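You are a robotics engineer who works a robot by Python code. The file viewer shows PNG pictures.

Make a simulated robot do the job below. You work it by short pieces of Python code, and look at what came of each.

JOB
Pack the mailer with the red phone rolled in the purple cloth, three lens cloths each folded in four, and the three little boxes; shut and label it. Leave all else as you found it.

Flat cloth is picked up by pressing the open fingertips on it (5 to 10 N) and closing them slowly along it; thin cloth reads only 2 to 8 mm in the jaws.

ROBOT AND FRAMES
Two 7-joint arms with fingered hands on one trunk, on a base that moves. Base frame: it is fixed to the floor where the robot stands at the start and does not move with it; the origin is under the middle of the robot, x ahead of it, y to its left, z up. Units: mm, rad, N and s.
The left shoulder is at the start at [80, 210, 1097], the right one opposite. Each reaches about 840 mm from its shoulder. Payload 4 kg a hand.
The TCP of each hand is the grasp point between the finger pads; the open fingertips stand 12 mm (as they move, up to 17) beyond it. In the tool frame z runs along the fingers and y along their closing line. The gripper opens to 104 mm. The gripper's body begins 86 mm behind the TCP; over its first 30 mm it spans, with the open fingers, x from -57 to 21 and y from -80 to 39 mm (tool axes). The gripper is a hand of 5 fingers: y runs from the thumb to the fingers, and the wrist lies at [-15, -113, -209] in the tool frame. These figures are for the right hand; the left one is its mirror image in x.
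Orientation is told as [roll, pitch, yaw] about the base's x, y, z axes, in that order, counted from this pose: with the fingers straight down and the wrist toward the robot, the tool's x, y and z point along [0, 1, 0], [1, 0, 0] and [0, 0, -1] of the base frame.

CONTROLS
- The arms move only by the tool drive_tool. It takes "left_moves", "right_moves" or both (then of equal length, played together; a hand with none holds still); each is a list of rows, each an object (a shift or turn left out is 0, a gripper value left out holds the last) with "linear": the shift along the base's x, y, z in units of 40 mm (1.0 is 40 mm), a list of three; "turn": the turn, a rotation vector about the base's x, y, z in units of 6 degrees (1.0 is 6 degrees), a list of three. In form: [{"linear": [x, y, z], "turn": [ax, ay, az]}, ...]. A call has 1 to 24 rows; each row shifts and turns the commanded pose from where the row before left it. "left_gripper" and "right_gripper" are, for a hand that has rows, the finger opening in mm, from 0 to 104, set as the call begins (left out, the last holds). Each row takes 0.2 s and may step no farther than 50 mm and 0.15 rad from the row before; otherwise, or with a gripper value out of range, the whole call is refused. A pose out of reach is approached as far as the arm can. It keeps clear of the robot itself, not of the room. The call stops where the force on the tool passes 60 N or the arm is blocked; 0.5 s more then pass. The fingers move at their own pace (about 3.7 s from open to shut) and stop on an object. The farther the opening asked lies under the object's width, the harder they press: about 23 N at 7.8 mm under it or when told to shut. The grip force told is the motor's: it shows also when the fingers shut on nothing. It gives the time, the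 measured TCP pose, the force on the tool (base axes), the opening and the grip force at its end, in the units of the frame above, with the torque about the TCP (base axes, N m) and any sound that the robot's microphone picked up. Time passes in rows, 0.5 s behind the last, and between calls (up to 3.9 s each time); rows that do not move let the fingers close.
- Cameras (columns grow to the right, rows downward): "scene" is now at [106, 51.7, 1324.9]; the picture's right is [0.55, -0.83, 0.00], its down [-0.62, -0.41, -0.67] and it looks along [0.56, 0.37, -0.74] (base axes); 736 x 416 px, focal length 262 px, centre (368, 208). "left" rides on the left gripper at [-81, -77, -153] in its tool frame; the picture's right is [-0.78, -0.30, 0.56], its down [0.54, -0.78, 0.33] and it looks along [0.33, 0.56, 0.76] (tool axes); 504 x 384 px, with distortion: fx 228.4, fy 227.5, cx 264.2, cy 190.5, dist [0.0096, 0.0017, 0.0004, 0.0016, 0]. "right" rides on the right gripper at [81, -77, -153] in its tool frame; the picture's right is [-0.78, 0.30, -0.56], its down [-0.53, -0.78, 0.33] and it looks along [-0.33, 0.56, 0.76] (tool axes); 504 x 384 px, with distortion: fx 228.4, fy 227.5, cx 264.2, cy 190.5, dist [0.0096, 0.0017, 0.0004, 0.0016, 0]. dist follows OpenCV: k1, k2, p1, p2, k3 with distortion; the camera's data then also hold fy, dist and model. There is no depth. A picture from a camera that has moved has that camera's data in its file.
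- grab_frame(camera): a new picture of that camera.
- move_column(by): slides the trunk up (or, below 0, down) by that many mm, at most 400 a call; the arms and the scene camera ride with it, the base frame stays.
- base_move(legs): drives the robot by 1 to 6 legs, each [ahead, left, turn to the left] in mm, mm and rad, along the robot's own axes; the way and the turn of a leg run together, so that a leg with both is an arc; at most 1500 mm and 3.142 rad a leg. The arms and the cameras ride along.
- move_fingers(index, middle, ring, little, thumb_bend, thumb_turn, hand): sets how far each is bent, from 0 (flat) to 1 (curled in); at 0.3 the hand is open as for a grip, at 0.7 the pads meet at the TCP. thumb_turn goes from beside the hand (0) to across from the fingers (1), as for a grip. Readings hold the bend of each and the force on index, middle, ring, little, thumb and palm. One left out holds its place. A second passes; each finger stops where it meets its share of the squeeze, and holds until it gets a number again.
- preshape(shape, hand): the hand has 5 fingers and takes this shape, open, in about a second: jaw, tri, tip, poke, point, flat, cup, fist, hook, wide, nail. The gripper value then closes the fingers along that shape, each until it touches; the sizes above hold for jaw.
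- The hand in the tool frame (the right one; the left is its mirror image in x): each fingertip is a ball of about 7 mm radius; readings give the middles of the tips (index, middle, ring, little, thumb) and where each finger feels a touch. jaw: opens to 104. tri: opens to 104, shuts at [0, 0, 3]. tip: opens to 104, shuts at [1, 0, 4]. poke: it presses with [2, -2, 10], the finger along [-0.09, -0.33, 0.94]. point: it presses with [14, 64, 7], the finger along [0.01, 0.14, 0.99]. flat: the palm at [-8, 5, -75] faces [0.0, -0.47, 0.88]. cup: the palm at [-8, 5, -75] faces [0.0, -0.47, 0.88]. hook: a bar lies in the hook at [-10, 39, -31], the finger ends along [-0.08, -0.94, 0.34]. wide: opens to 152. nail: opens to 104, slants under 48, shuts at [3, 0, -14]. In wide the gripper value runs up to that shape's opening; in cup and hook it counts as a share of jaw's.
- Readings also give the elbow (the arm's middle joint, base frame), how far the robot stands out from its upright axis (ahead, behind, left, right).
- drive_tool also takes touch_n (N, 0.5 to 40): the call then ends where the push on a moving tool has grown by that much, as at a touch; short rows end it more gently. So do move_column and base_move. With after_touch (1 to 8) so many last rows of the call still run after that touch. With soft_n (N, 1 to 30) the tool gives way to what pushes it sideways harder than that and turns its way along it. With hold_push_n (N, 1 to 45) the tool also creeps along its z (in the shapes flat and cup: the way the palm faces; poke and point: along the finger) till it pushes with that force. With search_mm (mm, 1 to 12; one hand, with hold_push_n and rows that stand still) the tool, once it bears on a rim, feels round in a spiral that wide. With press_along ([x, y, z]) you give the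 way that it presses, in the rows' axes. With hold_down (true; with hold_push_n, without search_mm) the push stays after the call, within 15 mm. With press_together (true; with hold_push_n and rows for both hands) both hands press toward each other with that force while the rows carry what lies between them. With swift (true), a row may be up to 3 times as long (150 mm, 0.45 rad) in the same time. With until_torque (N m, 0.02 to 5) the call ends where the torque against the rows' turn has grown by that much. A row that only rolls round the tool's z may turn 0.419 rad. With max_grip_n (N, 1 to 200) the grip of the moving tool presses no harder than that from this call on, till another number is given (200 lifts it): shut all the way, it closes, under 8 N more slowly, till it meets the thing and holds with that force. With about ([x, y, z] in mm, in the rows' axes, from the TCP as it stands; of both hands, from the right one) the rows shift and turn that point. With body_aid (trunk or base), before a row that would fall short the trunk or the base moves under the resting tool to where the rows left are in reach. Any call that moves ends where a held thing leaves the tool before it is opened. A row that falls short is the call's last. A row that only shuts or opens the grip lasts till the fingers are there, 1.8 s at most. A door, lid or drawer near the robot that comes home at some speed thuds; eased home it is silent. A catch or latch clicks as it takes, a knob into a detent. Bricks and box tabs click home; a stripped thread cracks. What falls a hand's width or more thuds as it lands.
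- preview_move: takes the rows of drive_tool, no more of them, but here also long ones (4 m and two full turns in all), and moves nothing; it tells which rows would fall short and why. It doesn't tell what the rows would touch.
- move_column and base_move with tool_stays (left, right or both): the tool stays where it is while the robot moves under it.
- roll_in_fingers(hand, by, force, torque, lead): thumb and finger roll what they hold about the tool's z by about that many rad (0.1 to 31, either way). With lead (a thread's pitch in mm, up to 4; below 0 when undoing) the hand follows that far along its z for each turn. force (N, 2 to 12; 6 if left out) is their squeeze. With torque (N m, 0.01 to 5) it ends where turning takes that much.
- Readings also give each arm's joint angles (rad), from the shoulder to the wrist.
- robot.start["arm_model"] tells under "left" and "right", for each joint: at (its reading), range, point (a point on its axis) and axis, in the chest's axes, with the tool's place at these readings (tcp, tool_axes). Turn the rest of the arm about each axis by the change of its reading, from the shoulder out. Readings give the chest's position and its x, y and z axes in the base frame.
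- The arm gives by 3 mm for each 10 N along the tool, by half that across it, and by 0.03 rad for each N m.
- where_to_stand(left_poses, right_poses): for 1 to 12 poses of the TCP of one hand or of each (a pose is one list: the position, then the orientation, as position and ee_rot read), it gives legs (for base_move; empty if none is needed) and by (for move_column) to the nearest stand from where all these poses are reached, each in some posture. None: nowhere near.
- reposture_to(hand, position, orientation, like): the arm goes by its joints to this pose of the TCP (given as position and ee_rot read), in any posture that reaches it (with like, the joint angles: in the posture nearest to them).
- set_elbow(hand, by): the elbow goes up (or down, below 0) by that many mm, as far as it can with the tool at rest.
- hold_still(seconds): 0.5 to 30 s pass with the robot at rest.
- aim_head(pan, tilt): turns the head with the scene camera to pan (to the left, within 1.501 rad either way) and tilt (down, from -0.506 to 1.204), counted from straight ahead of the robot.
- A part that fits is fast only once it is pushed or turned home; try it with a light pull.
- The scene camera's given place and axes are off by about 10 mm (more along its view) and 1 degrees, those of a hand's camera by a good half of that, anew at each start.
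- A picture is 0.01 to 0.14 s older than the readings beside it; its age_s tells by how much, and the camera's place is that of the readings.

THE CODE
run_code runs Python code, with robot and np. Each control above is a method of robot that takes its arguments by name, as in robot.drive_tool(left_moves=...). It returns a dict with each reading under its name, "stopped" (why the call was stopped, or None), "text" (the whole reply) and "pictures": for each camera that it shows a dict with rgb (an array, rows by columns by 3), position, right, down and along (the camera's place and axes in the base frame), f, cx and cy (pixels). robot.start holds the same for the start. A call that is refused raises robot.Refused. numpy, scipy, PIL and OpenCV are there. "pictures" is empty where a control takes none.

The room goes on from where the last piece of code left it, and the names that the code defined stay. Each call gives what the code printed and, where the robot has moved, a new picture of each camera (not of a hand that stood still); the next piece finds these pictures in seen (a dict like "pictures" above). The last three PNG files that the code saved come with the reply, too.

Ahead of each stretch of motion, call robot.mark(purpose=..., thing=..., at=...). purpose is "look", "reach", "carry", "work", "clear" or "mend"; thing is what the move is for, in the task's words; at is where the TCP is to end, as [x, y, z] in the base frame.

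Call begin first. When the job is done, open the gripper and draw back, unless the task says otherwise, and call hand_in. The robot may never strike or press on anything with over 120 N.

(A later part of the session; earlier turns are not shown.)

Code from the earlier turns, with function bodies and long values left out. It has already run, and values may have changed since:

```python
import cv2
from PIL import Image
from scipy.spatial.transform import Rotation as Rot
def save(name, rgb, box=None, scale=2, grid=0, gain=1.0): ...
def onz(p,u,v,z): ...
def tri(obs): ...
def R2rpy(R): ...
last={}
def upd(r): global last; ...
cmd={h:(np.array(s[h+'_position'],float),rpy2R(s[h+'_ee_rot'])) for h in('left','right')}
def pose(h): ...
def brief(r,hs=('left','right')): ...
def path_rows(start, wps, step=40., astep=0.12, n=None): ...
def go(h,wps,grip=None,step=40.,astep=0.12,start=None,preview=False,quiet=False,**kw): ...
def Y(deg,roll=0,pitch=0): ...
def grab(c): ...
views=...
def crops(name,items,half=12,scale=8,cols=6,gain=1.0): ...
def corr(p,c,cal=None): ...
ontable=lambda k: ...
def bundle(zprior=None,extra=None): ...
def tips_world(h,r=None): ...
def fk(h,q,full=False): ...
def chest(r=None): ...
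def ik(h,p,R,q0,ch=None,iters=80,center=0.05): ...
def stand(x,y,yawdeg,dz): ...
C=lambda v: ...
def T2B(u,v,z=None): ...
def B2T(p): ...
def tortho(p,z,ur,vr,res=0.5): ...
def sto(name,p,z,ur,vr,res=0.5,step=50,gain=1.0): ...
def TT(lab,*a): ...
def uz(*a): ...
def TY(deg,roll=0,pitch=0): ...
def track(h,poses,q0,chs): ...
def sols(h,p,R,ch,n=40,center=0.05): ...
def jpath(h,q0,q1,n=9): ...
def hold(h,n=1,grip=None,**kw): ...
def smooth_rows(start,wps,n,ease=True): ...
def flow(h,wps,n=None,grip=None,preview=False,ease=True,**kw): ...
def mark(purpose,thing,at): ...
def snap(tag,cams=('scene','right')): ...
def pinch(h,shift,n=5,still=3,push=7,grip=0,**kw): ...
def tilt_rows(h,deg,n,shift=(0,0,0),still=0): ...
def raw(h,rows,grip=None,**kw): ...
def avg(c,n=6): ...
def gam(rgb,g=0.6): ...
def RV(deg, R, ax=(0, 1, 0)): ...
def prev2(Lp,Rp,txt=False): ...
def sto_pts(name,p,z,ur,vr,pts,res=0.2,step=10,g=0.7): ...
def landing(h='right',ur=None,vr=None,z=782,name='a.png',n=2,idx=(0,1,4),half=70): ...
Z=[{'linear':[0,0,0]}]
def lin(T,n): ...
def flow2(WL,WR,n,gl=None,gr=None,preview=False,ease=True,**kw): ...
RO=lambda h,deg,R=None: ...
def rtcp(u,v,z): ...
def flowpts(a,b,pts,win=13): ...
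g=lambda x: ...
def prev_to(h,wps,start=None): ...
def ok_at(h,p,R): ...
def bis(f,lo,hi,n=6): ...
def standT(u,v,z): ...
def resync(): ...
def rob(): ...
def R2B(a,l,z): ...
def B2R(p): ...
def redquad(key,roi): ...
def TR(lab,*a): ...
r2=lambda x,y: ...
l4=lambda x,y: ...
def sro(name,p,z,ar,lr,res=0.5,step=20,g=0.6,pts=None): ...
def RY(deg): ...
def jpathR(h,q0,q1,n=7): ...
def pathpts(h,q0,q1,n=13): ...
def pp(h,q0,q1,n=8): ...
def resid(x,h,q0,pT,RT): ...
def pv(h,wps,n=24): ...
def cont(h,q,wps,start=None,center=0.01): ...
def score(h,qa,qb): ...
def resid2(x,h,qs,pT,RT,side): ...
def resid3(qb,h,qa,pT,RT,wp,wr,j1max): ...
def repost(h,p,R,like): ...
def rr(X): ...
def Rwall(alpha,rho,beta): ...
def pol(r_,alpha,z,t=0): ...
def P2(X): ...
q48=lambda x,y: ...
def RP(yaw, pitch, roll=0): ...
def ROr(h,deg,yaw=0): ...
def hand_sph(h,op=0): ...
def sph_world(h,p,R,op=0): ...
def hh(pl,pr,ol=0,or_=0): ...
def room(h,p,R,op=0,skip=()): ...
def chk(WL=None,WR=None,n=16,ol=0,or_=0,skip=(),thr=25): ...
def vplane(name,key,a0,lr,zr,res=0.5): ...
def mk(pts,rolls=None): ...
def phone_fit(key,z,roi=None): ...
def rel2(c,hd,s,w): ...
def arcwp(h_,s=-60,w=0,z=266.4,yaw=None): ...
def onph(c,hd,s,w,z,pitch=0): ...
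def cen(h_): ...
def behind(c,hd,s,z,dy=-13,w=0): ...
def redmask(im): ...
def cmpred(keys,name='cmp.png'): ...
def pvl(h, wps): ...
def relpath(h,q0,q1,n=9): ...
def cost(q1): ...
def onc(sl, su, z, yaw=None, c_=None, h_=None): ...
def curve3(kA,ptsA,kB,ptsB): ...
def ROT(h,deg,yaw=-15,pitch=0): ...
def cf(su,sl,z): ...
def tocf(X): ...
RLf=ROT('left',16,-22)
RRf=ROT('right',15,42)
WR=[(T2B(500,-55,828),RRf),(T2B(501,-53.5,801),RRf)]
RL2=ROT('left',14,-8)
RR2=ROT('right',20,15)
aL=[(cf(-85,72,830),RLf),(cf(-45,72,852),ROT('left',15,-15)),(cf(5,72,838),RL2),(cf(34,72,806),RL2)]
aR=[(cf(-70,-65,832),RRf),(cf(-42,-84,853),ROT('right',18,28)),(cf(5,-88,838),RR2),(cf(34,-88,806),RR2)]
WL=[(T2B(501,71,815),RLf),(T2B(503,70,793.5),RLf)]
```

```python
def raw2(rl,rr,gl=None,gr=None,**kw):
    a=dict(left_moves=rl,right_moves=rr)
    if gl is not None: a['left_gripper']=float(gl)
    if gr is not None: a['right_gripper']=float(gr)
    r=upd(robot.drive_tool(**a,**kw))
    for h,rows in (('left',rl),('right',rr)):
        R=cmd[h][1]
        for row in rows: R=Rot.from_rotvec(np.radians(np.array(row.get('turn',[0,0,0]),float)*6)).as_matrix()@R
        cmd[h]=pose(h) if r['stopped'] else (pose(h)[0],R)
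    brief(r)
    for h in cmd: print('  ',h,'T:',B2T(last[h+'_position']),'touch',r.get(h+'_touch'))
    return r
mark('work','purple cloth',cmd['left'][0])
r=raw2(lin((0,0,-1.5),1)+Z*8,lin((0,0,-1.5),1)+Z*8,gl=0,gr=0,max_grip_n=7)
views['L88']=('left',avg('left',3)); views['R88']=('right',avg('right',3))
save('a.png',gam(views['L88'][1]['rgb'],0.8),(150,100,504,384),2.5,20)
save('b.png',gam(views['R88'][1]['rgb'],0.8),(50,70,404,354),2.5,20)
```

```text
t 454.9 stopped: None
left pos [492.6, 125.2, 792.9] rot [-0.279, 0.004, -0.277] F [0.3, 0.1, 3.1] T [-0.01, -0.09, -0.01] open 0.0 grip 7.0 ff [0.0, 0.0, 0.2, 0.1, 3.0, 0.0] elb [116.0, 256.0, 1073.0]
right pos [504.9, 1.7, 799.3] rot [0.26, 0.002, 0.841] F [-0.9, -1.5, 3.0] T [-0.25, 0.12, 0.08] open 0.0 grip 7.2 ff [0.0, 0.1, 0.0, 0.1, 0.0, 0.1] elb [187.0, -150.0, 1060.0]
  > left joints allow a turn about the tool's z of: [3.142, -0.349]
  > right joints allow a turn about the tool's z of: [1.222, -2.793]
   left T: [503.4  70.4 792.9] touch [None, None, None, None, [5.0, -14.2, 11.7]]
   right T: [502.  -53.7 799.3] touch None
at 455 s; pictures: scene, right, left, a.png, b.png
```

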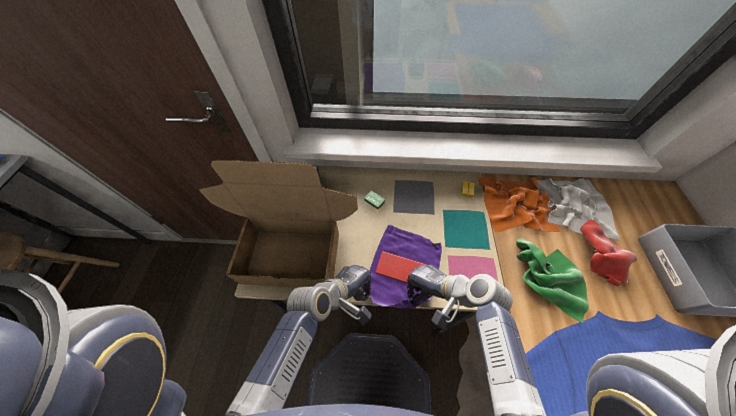

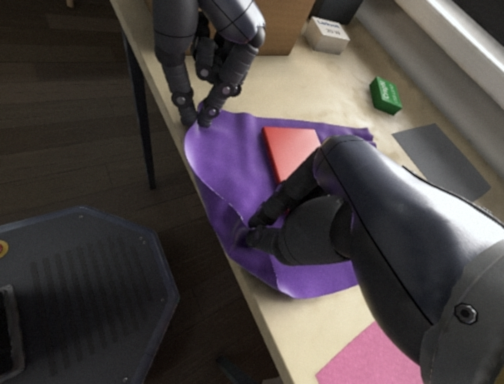

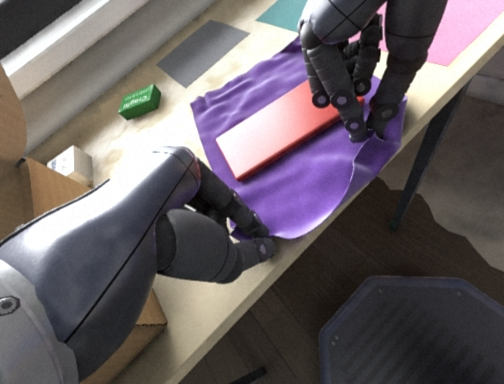

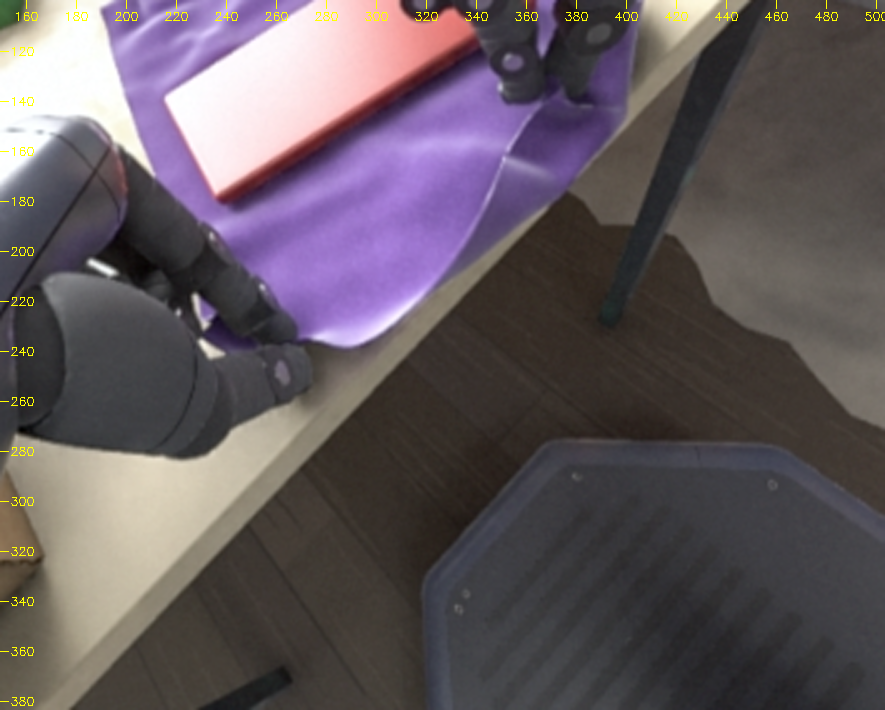

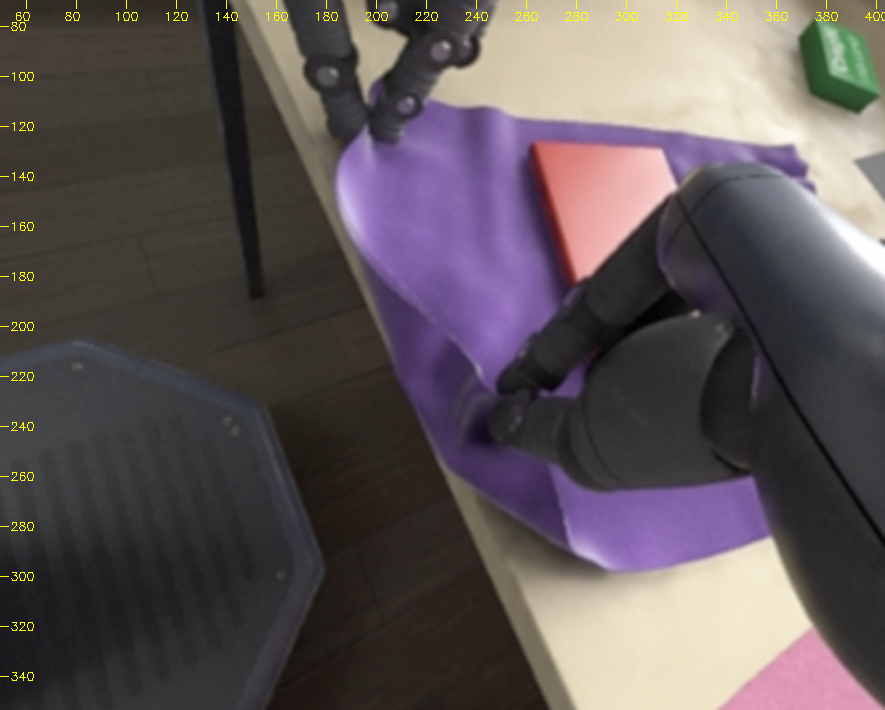

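```python
aL=[(cf(-88,75,825),RLf),(cf(-45,76,850),ROT('left',15,-15))]
aR=[(cf(-68,-62,830),RRf),(cf(-44,-88,852),ROT('right',18,22))]
flow2(aL,aR,9,preview=True)
mark('work','purple cloth',cf(34,74,806))
r=flow2(aL,aR,9)
views['L89']=('left',avg('left',3)); views['R89']=('right',avg('right',3)); views['S89']=('scene',avg('scene',3))
save('a.png',gam(views['L89'][1]['rgb'],0.8),(150,50,504,334),2.5,20)
save('b.png',gam(views['R89'][1]['rgb'],0.8),(50,70,404,354),2.5,20)
```

```text
max step 20 mm 0.060 rad: every row is in reach
t 461.4 stopped: None
left pos [548.0, 114.0, 849.3] rot [-0.267, 0.002, -0.154] F [-1.4, -3.6, 0.5] T [-0.24, -0.15, 0.03] open 0.0 grip 6.8 ff [0.0, 0.0, 0.0, 0.0, 0.1, 0.0] elb [150.0, 254.0, 1057.0]
right pos [525.3, -45.8, 852.0] rot [0.314, 0.002, 0.49] F [-0.7, 4.1, 1.6] T [-0.34, 0.06, -0.05] open 0.0 grip 7.0 ff [0.0, 0.0, 0.0, 0.0, 0.1, 0.0] elb [164.0, -135.0, 1071.0]
  > left joints allow a turn about the tool's z of: [3.665, -0.698]
  > right joints allow a turn about the tool's z of: [2.094, -1.396]
   left T: [557.2  53.2 849.3] q [0.314, -0.337, -0.628, 1.747, 0.059, -0.82, 0.019]
   right T: [ 517.1 -103.2  852. ] q [0.023, -0.431, 0.215, 1.847, 0.75, -1.094, -0.714]
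at 462 s; pictures: scene, right, left, a.png, b.png
```

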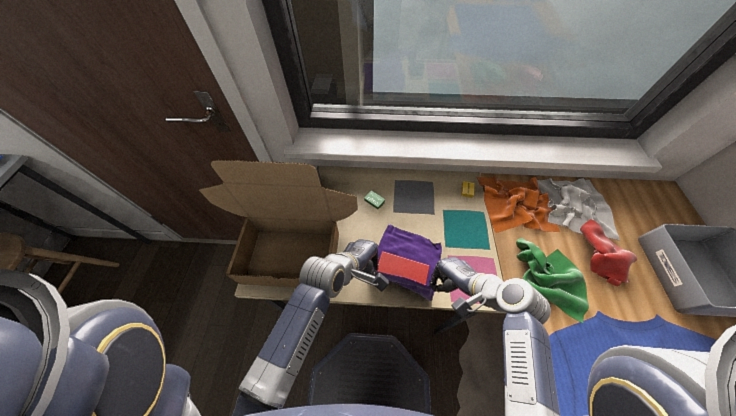

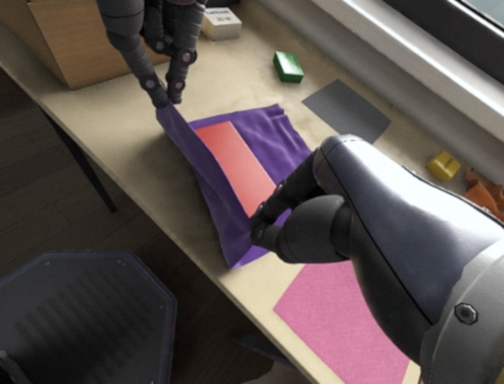

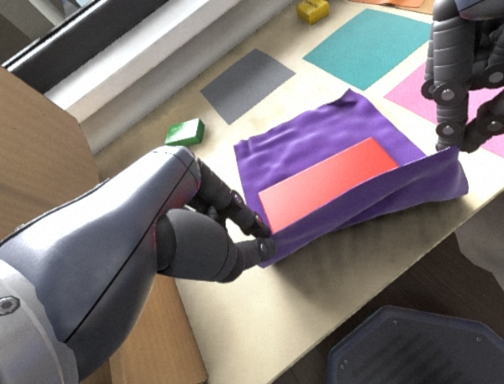

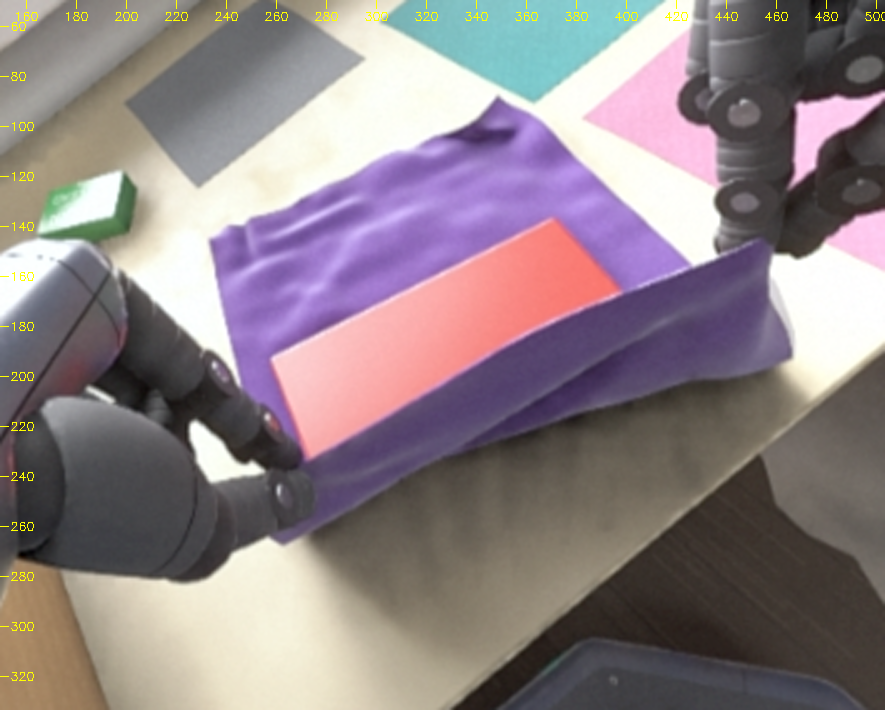

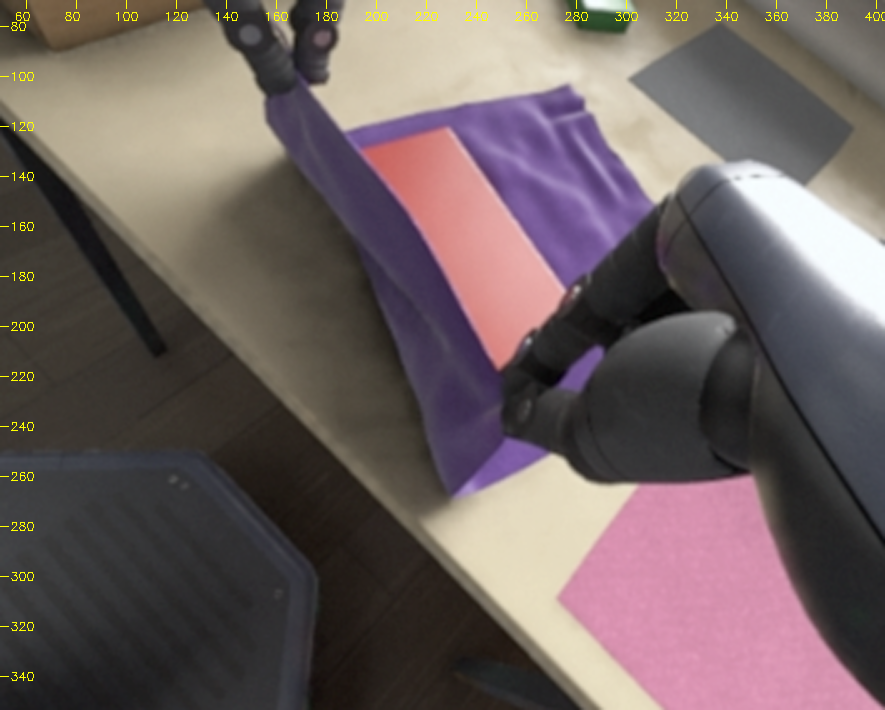

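```python
for u,w in ((257.5,192.5),(370,136.5)): print('phone',tocf(onz(C('L89'),u,w,788.4)))
print('phoneR',tocf(onz(C('R89'),229,120.5,788.4)))
X=TT('bulge',('L89',466,191),('R89',230,268)); print(tocf(X))
X=TT('farL',('L89',233.5,145),('R89',277,104)); print(tocf(X))
X=TT('farR',('L89',349,88),('R83',229,118.5),('L85',338,89)); print(tocf(X))
print(tocf(last['left_position']),tocf(last['right_position']))
```

```text
phone [ 34.2  74.5 788.4]
phone [ 35.3 -71.5 788.4]
phoneR [ 33.8  72.5 788.4]
bulge [ 492.8 -107.8  796. ] [0.8, 0.8]
[-66.1 -97.7 796. ]
farL [730.2  17.3 784.2] [0.6, 0.6]
[131.8  83.5 784.2]
farR [ 672.2 -148.3  790.7] [0.9, 1.4, 0.6]
[117.8 -91.4 790.7]
[-44.6  74.3 849.3] [-43.7 -87.1 852. ]
at 462 s; pictures: none, as the robot has not moved
```

```python
RL2=ROT('left',13,-8); RR2=ROT('right',22,8)
aL=[(cf(-5,73,839),ROT('left',14,-11)),(cf(23,73,813),RL2),(cf(31,73,802),RL2)]
aR=[(cf(0,-85,846),ROT('right',20,15)),(cf(32,-85,816),RR2),(cf(42,-85,802),RR2)]
chk(aL,aR,10,10,10,skip=('table',))
if flow2(aL,aR,10,preview=True):
    r=flow2(aL,aR,10)
views['L90']=('left',avg('left',3)); views['R90']=('right',avg('right',3)); views['S90']=('scene',avg('scene',3))
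save('a.png',gam(views['L90'][1]['rgb'],0.8),(150,50,504,334),2.5,20)
save('b.png',gam(views['R90'][1]['rgb'],0.8),(50,70,404,354),2.5,20)
```

```text
hand-hand min (60, 25, 25) row 8 | tcp dist [164, 161, 158, 158, 158, 158]
   left {'dustR': ((15, 16), 8)}
   right {}
max step 13 mm 0.035 rad: every row is in reach
t 464.1 stopped: None
left pos [623.1, 101.6, 802.0] rot [-0.225, -0.002, -0.033] F [1.5, -0.4, 4.6] T [-0.1, 0.26, -0.16] open 0.0 grip 4.9 ff [0.0, 0.0, 0.0, 0.0, 0.0, 0.1] elb [243.0, 301.0, 1035.0]
right pos [609.9, -56.3, 801.5] rot [0.381, 0.0, 0.25] F [-0.3, 2.6, 0.9] T [-0.41, 0.21, 0.01] open 0.0 grip 7.4 ff [0.0, 0.0, 0.1, 0.0, 0.0, 0.0] elb [230.0, -126.0, 1045.0]
  > left joints allow a turn about the tool's z of: [3.142, -2.618]
  > right joints allow a turn about the tool's z of: [3.316, -2.618]
   left T: [630.5  32.6 802. ] q [0.325, 0.007, -0.904, 1.393, -0.131, -0.724, 0.578]
   right T: [ 600.  -122.9  801.5] q [0.065, -0.194, 0.206, 1.513, 0.738, -0.925, -0.6]
at 464 s; pictures: scene, right, left, a.png, b.png
```

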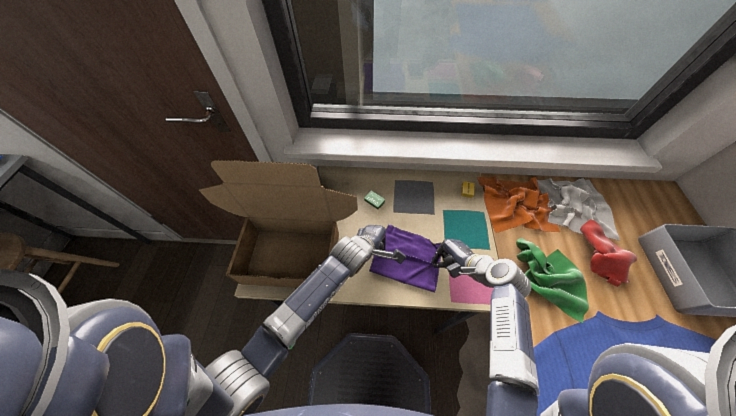

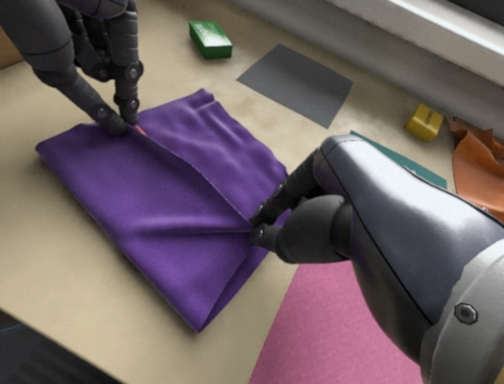

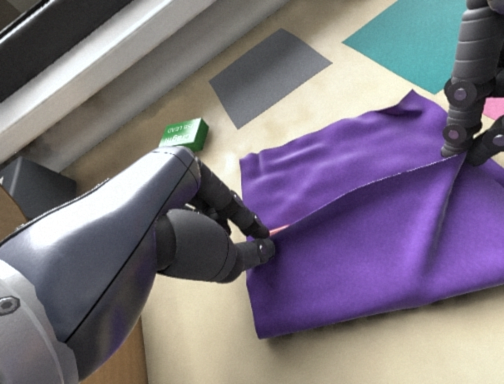

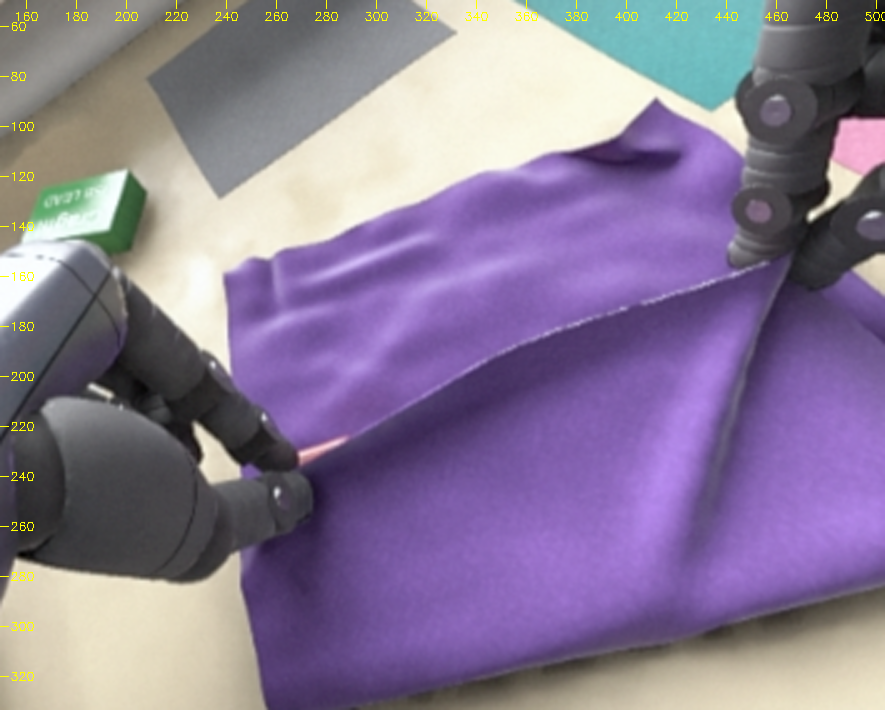

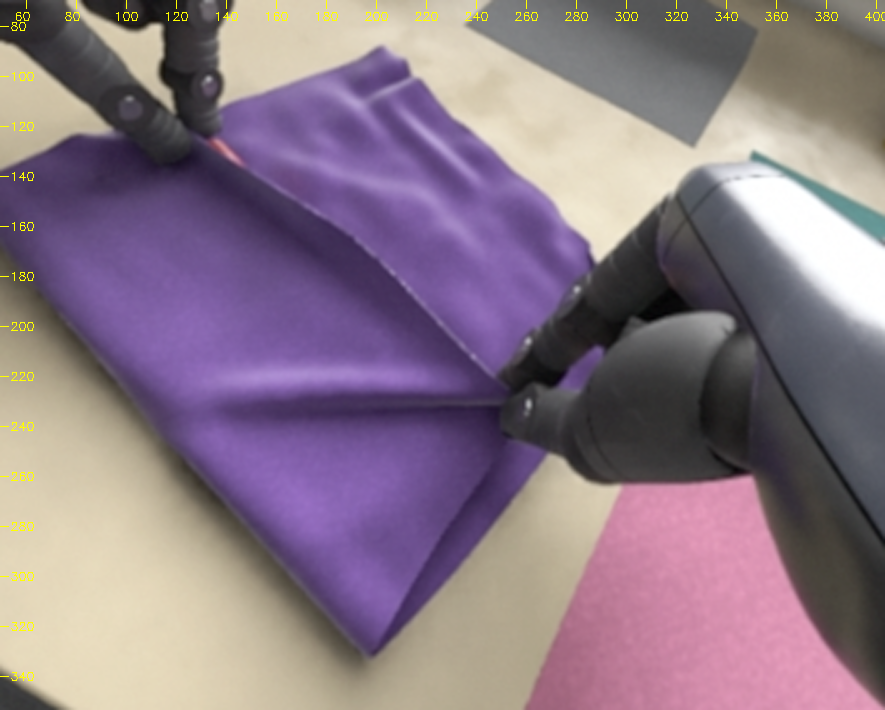

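```python
ks=[k for k in views if re.match(r'[LRS]\d+$',k)] if 're' in globals() else None
import re
ks=[k for k in views if re.match(r'[LR]\d+$',k) and 14<=int(k[1:])<=44]
print(ks)
th_=[]
for k in ks:
    im=cv2.resize(gam(views[k][1]['rgb'],0.8),(252,192)).copy(); cv2.putText(im,k,(4,16),0,0.6,(255,255,0),2); th_.append(im)
while len(th_)%6: th_.append(np.zeros_like(th_[0]))
rows_=[np.hstack(th_[i:i+6]) for i in range(0,len(th_),6)]
Image.fromarray(np.vstack(rows_[:5])).save('a.png')
if len(rows_)>5: Image.fromarray(np.vstack(rows_[5:])).save('b.png')
```

```text
['R14', 'R15', 'R16', 'R17', 'R18', 'R19', 'R20', 'R21', 'R22', 'R23', 'L24', 'R24', 'L25', 'R25', 'L26', 'R26', 'L27', 'R27', 'L28', 'R28', 'L29', 'R29', 'L30', 'R30', 'L31', 'L32', 'R32', 'L33', 'R33', 'L34', 'L35', 'R35', 'R36', 'L36', 'R37', 'R38', 'R39', 'L39', 'R40', 'L40', 'R41', 'R42', 'L43', 'L44', 'R44']
at 464 s; pictures: a.png, b.png
```

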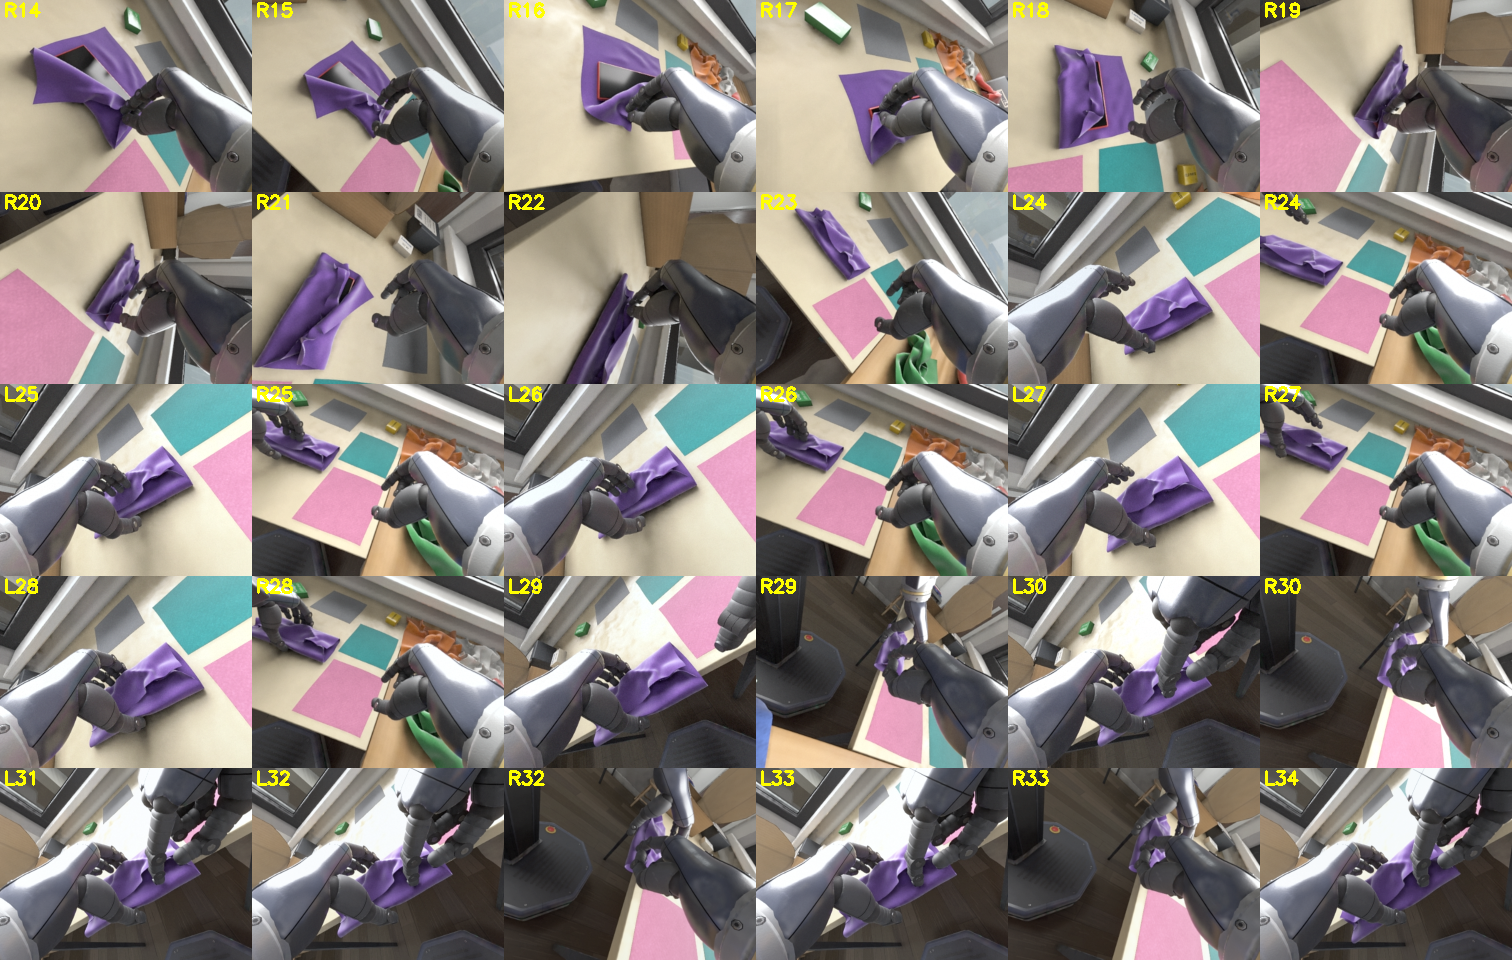

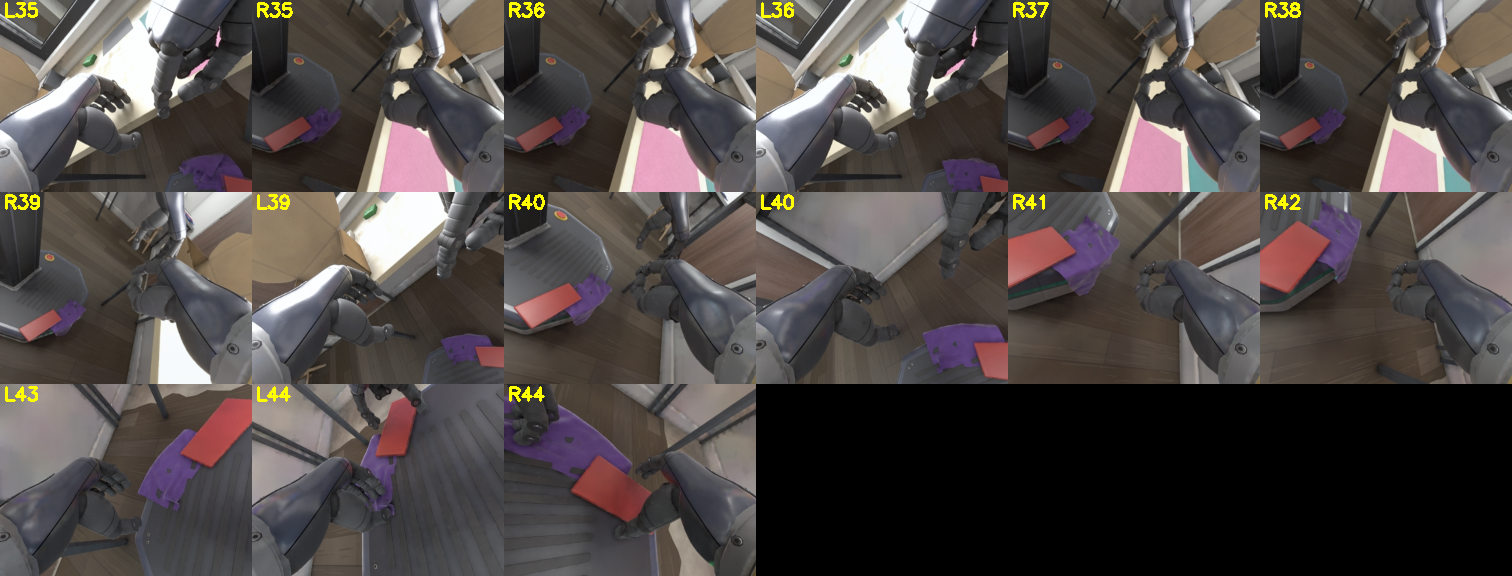

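```python
print('fold L',tocf(onz(C('L90'),258,338,785)),'fold R',tocf(onz(C('R90'),199,332,785)),'fold mid',tocf(onz(C('R90'),120,246,785)))
pL=cf(108,80,793); pR=cf(113,-85,793)
for yl,rl in ((-15,10),(-15,5),(0,10),(0,5),(10,10),(10,15),(20,15)):
    RL=ROT('left',rl,yl)
    out=[(yr,rr,hh((pL,RL),(pR,ROT('right',rr,yr)),25,25)[0]) for yr,rr in ((0,25),(0,32),(15,22),(15,30),(30,20))]
    print(yl,rl,'dust',room('left',pL,RL,25)['dustR'],room('left',pL+[0,0,50],RL,25)['dustR'],room('left',cf(40,80,850),RL,25)['dustR'],out)
```

```text
fold L [-37.8  96.5 785. ] fold R [ -36.9 -103.8  785. ] fold mid [-38.2 -20.5 785. ]
-15 10 dust (2, 22) (2, 22) (7, 16) [(0, 25, 66), (0, 32, 86), (15, 22, 77), (15, 30, 99), (30, 20, 92)]
-15 5 dust (14, 22) (14, 22) (14, 16) [(0, 25, 52), (0, 32, 73), (15, 22, 64), (15, 30, 86), (30, 20, 78)]
0 10 dust (10, 20) (10, 20) (4, 16) [(0, 25, 48), (0, 32, 68), (15, 22, 59), (15, 30, 80), (30, 20, 74)]
0 5 dust (20, 20) (20, 20) (9, 13) [(0, 25, 35), (0, 32, 55), (15, 22, 47), (15, 30, 67), (30, 20, 61)]
10 10 dust (14, 18) (14, 18) (-2, 13) [(0, 25, 41), (0, 32, 60), (15, 22, 52), (15, 30, 71), (30, 20, 65)]
10 15 dust (7, 18) (6, 18) (-3, 13) [(0, 25, 52), (0, 32, 72), (15, 22, 64), (15, 30, 84), (30, 20, 78)]
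20 15 dust (11, 18) (9, 18) (2, 13) [(0, 25, 47), (0, 32, 66), (15, 22, 58), (15, 30, 76), (30, 20, 71)]
at 464 s; pictures: none, as the robot has not moved
```

```python
RLg=ROT('left',1,-12); RRg=ROT('right',27,3)
pl,pr=cmd['left'],cmd['right']
mark('clear','purple cloth',pl[0]+[0,0,25])
r=flow2([(pl[0]+[0,0,4],pl[1])],[(pr[0]+[0,0,1],pr[1])],3,gl=23,gr=30)
WL=[(cf(36,72,828),ROT('left',8,-10)),(cf(107,76,822),RLg)]
WR=[(cf(47,-86,828),ROT('right',24,6)),(cf(110,-86,826),RRg)]
chk(WL,WR,10,24,30,skip=('table',))
mark('reach','purple cloth',cf(107,76,793))
if flow2(WL,WR,10,preview=True):
    r=flow2(WL,WR,10)
views['L91']=('left',avg('left',3)); views['R91']=('right',avg('right',3)); views['S91']=('scene',avg('scene',3))
save('a.png',gam(views['L91'][1]['rgb'],0.8),(150,100,504,384),2.5,20)
save('b.png',gam(views['R91'][1]['rgb'],0.8),(0,100,354,384),2.5,20)
```

```text
t 465.2 stopped: None
left pos [623.4, 101.3, 804.4] rot [-0.225, -0.002, -0.033] F [1.4, -0.1, 0.6] T [0.07, 0.17, -0.18] open 25.5 grip 0.0 ff [0.1, 0.1, 0.0, 0.0, 0.1, 0.0] elb [243.0, 301.0, 1035.0]
right pos [610.7, -56.6, 802.0] rot [0.381, 0.0, 0.25] F [-0.4, 1.1, 0.6] T [-0.37, 0.11, 0.0] open 32.4 grip 0.1 ff [0.1, 0.1, 0.0, 0.0, 0.1, 0.0] elb [230.0, -126.0, 1044.0]
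  > left joints allow a turn about the tool's z of: [3.142, -2.618]
  > right joints allow a turn about the tool's z of: [3.316, -2.618]
   left T: [630.8  32.3 804.4] q [0.323, 0.007, -0.902, 1.401, -0.133, -0.735, 0.578]
   right T: [ 600.8 -123.3  802. ] q [0.065, -0.194, 0.206, 1.515, 0.737, -0.927, -0.599]
hand-hand min (46, 25, 25) row 8 | tcp dist [158, 158, 159, 159, 161, 162]
   left {'dustR': ((13, 16), 1)}
   right {}
max step 15 mm 0.036 rad: every row is in reach
t 467.8 stopped: None
left pos [699.1, 93.3, 820.8] rot [-0.016, 0.002, -0.099] F [-0.7, 0.2, 0.3] T [-0.04, -0.27, -0.12] open 25.6 grip 0.1 ff [0.0, 0.1, 0.0, 0.0, 0.0, 0.1] elb [368.0, 328.0, 1057.0]
right pos [678.1, -67.5, 825.4] rot [0.469, -0.003, 0.16] F [-0.2, -1.6, 1.8] T [-0.25, 0.28, 0.16] open 31.3 grip 0.1 ff [0.0, 0.0, 0.0, 0.0, 0.1, 0.0] elb [290.0, -122.0, 1035.0]
  > left joints allow a turn about the tool's z of: [1.92, -1.571]
  > right joints allow a turn about the tool's z of: [3.316, -2.094]
   left T: [705.1  16.  820.8] q [0.065, 0.422, -1.005, 1.173, -0.091, -0.916, 0.819]
   right T: [ 666.6 -141.5  825.4] q [0.103, 0.009, 0.25, 1.398, 0.73, -1.014, -0.513]
at 468 s; pictures: scene, right, left, a.png, b.png
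```

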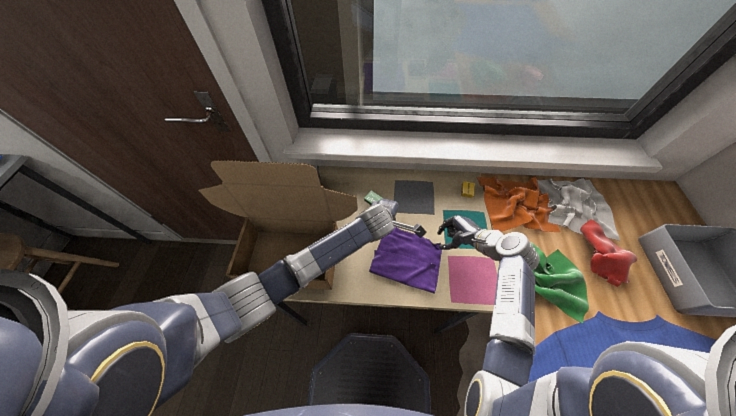

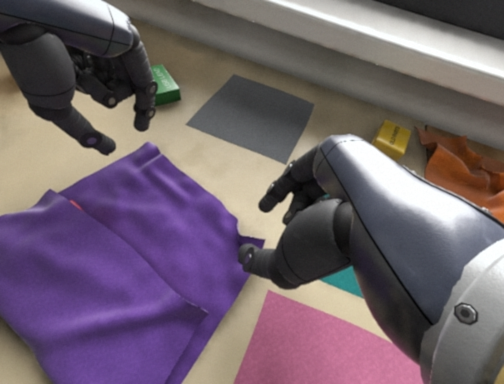

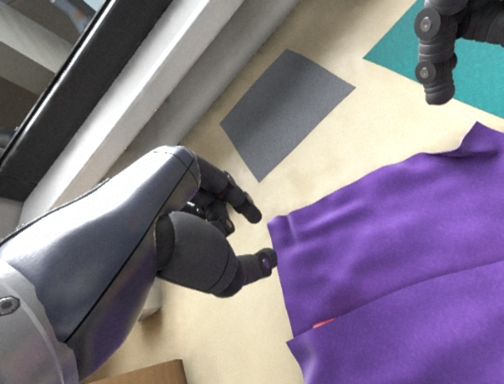

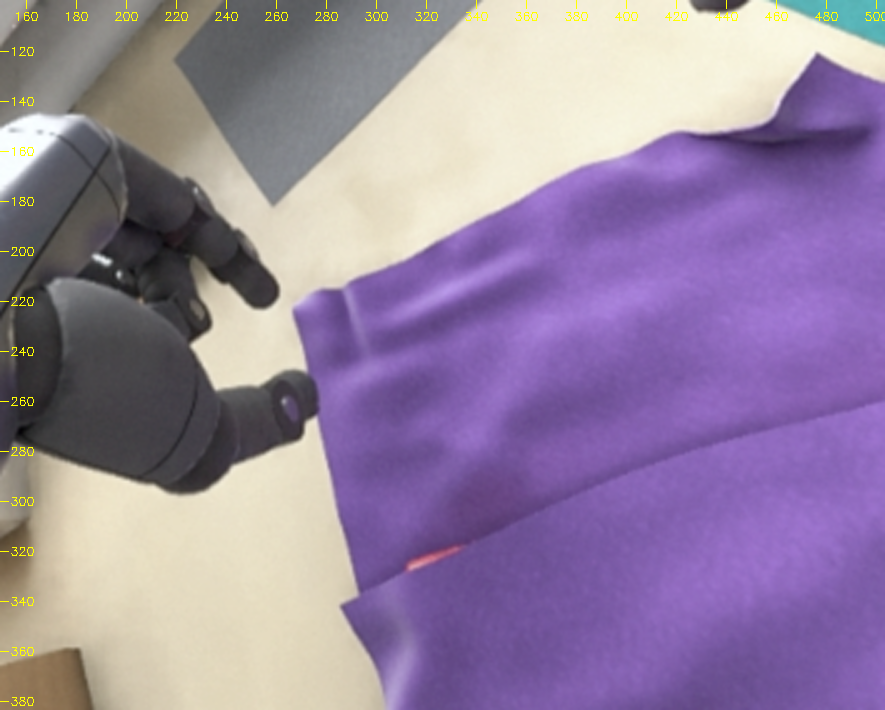

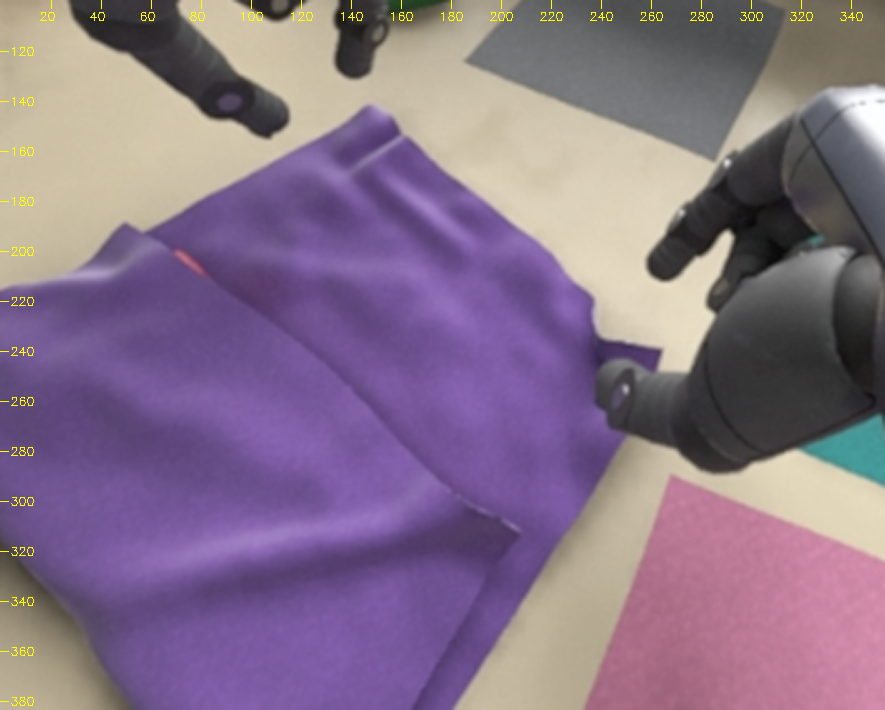

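```python
for lab,a,b in (('farL',(267,224),(147,141.5)),('pleatL',(287.5,214.5),(160,154)),('farR',(476.5,121),(264,239.5)),('kneeR',(458,150),(238,234))):
    X=TT(lab,('L91',*a),('R91',*b)); print('    cf',tocf(X))
X=TT('farR3',('L91',476.5,121),('L90',412,89),('R91',264,239.5),('L89',349,88)); print(tocf(X))
for u,w in ((420,153),(380,167),(330,193),(275,250),(282,290)): print((u,w),tocf(onz(C('L91'),u,w,782)))
print('ridge',[tocf(onz(C('L91'),u,w,785)) for u,w in ((445,155),(495,152))])
print('right edge',[tocf(onz(C('R91'),u,w,781)) for u,w in ((249,272),(230,303))])
print(tocf(last['left_position']),tocf(last['right_position']),[tocf(x) for x in tips_world('left')[[0,4]]],[tocf(x) for x in tips_world('right')[[0,4]]])
```

```text
farL [729.7  18.8 784.1] [0.1, 0.1]
    cf [131.   84.8 784.1]
pleatL [721.2  -4.1 784.1] [0.4, 0.4]
    cf [128.6  60.5 784.1]
farR [ 671.4 -148.3  794.1] [0.5, 0.5]
    cf [117.  -91.6 794.1]
kneeR [ 663.8 -124.8  798.9] [0.2, 0.2]
    cf [103.7 -70.8 798.9]
farR3 [ 672.1 -148.3  792.6] [0.9, 0.4, 0.6, 0.5]
[117.7 -91.5 792.6]
(420, 153) [121.7 -58.  782. ]
(380, 167) [127.4 -29.6 782. ]
(330, 193) [128.4  16.  782. ]
(275, 250) [103.8  86.  782. ]
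(282, 290) [ 68.8  91.2 782. ]
ridge [array([109.9, -67.9, 785. ]), array([ 96.3, -89. , 785. ])]
right edge [array([ 88.2, -97.5, 781. ]), array([  58.9, -100.1,  781. ])]
[107.9  75.9 820.8] [110.6 -86.3 825.4] [array([127. ,  76. , 816.8]), array([ 87.8,  75.2, 818. ])] [array([132.6, -78. , 821.3]), array([ 87.9, -92.3, 822.2])]
at 468 s; pictures: none, as the robot has not moved
```

```python
resync()
RLg=ROT('left',1,-13); RRg=ROT('right',33,-15)
WL=[(cf(105.5,76,798),RLg)]
WR=[(cf(107,-82,812),RRg),(cf(107,-82,797),RRg)]
chk(WL,WR,7,24,30,skip=('table',))
if flow2(WL,WR,7,preview=True):
    r=flow2(WL,WR,7)
    mark('work','purple cloth',cf(105.5,76,792))
    r=raw2(lin((0,0,-5),2)+Z*3,lin((0,0,-5),2)+Z*3,hold_push_n=6,press_along=[0,0,-1])
    print([tocf(x) for x in tips_world('left')[[0,4]]],[tocf(x) for x in tips_world('right')[[0,4]]])
views['L92']=('left',avg('left',3)); views['R92']=('right',avg('right',3))
save('a.png',gam(views['L92'][1]['rgb'],0.8),(150,100,504,384),2.5,20)
save('b.png',gam(views['R92'][1]['rgb'],0.8),(0,100,354,384),2.5,20)
```

```text
hand-hand min (36, 25, 25) row 7 | tcp dist [162, 160, 159, 158]
   left {}
   right {}
max step 10 mm 0.066 rad: every row is in reach
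t 469.7 stopped: None
left pos [696.6, 94.0, 797.3] rot [-0.016, 0.003, -0.119] F [-0.8, -0.6, 0.9] T [0.27, -0.19, 0.07] open 25.6 grip 0.0 ff [0.0, 0.0, 0.0, 0.1, 0.0, 0.0] elb [366.0, 326.0, 1056.0]
right pos [674.7, -63.0, 796.3] rot [0.576, 0.007, -0.154] F [-0.1, 0.0, 1.1] T [-0.26, 0.23, 0.06] open 31.3 grip 0.0 ff [0.1, 0.0, 0.0, 0.0, 0.0, 0.1] elb [255.0, -124.0, 1039.0]
  > left joints allow a turn about the tool's z of: [1.745, -1.396]
  > right joints allow a turn about the tool's z of: [3.316, -2.269]
   left T: [702.7  17.  797.3] q [0.051, 0.414, -1.005, 1.1, -0.101, -0.836, 0.826]
   right T: [ 663.7 -136.7  796.3] q [0.077, -0.108, 0.192, 1.361, 0.789, -0.686, -0.276]
t 471.2 stopped: None
left pos [696.9, 93.4, 791.2] rot [-0.017, 0.002, -0.119] F [-0.4, 0.0, 5.1] T [0.11, -0.1, 0.04] open 18.1 grip 1.1 ff [0.9, 0.0, 0.0, 0.0, 1.7, 0.0] elb [367.0, 325.0, 1057.0]
right pos [673.8, -62.5, 790.3] rot [0.576, 0.007, -0.152] F [-0.2, -0.3, 2.6] T [-0.16, 0.23, 0.18] open 28.1 grip 0.0 ff [0.0, 0.1, 0.1, 0.0, 1.8, 0.0] elb [256.0, -124.0, 1039.0]
  > left joints allow a turn about the tool's z of: [1.745, -1.396]
  > right joints allow a turn about the tool's z of: [3.316, -2.094]
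   left T: [702.9  16.4 791.2] touch [[-4.4, 14.0, 10.1], None, None, None, [-3.9, -14.5, 10.8]]
   right T: [ 662.9 -136.1  790.3] touch [None, None, None, None, [-4.8, -15.4, 10.0]]
[array([119.4,  75.1, 788. ]), array([ 94.5,  75.3, 789.3])] [array([120.5, -80.4, 788.8]), array([ 91.7, -80.3, 790.8])]
at 471 s; pictures: scene, right, left, a.png, b.png
```

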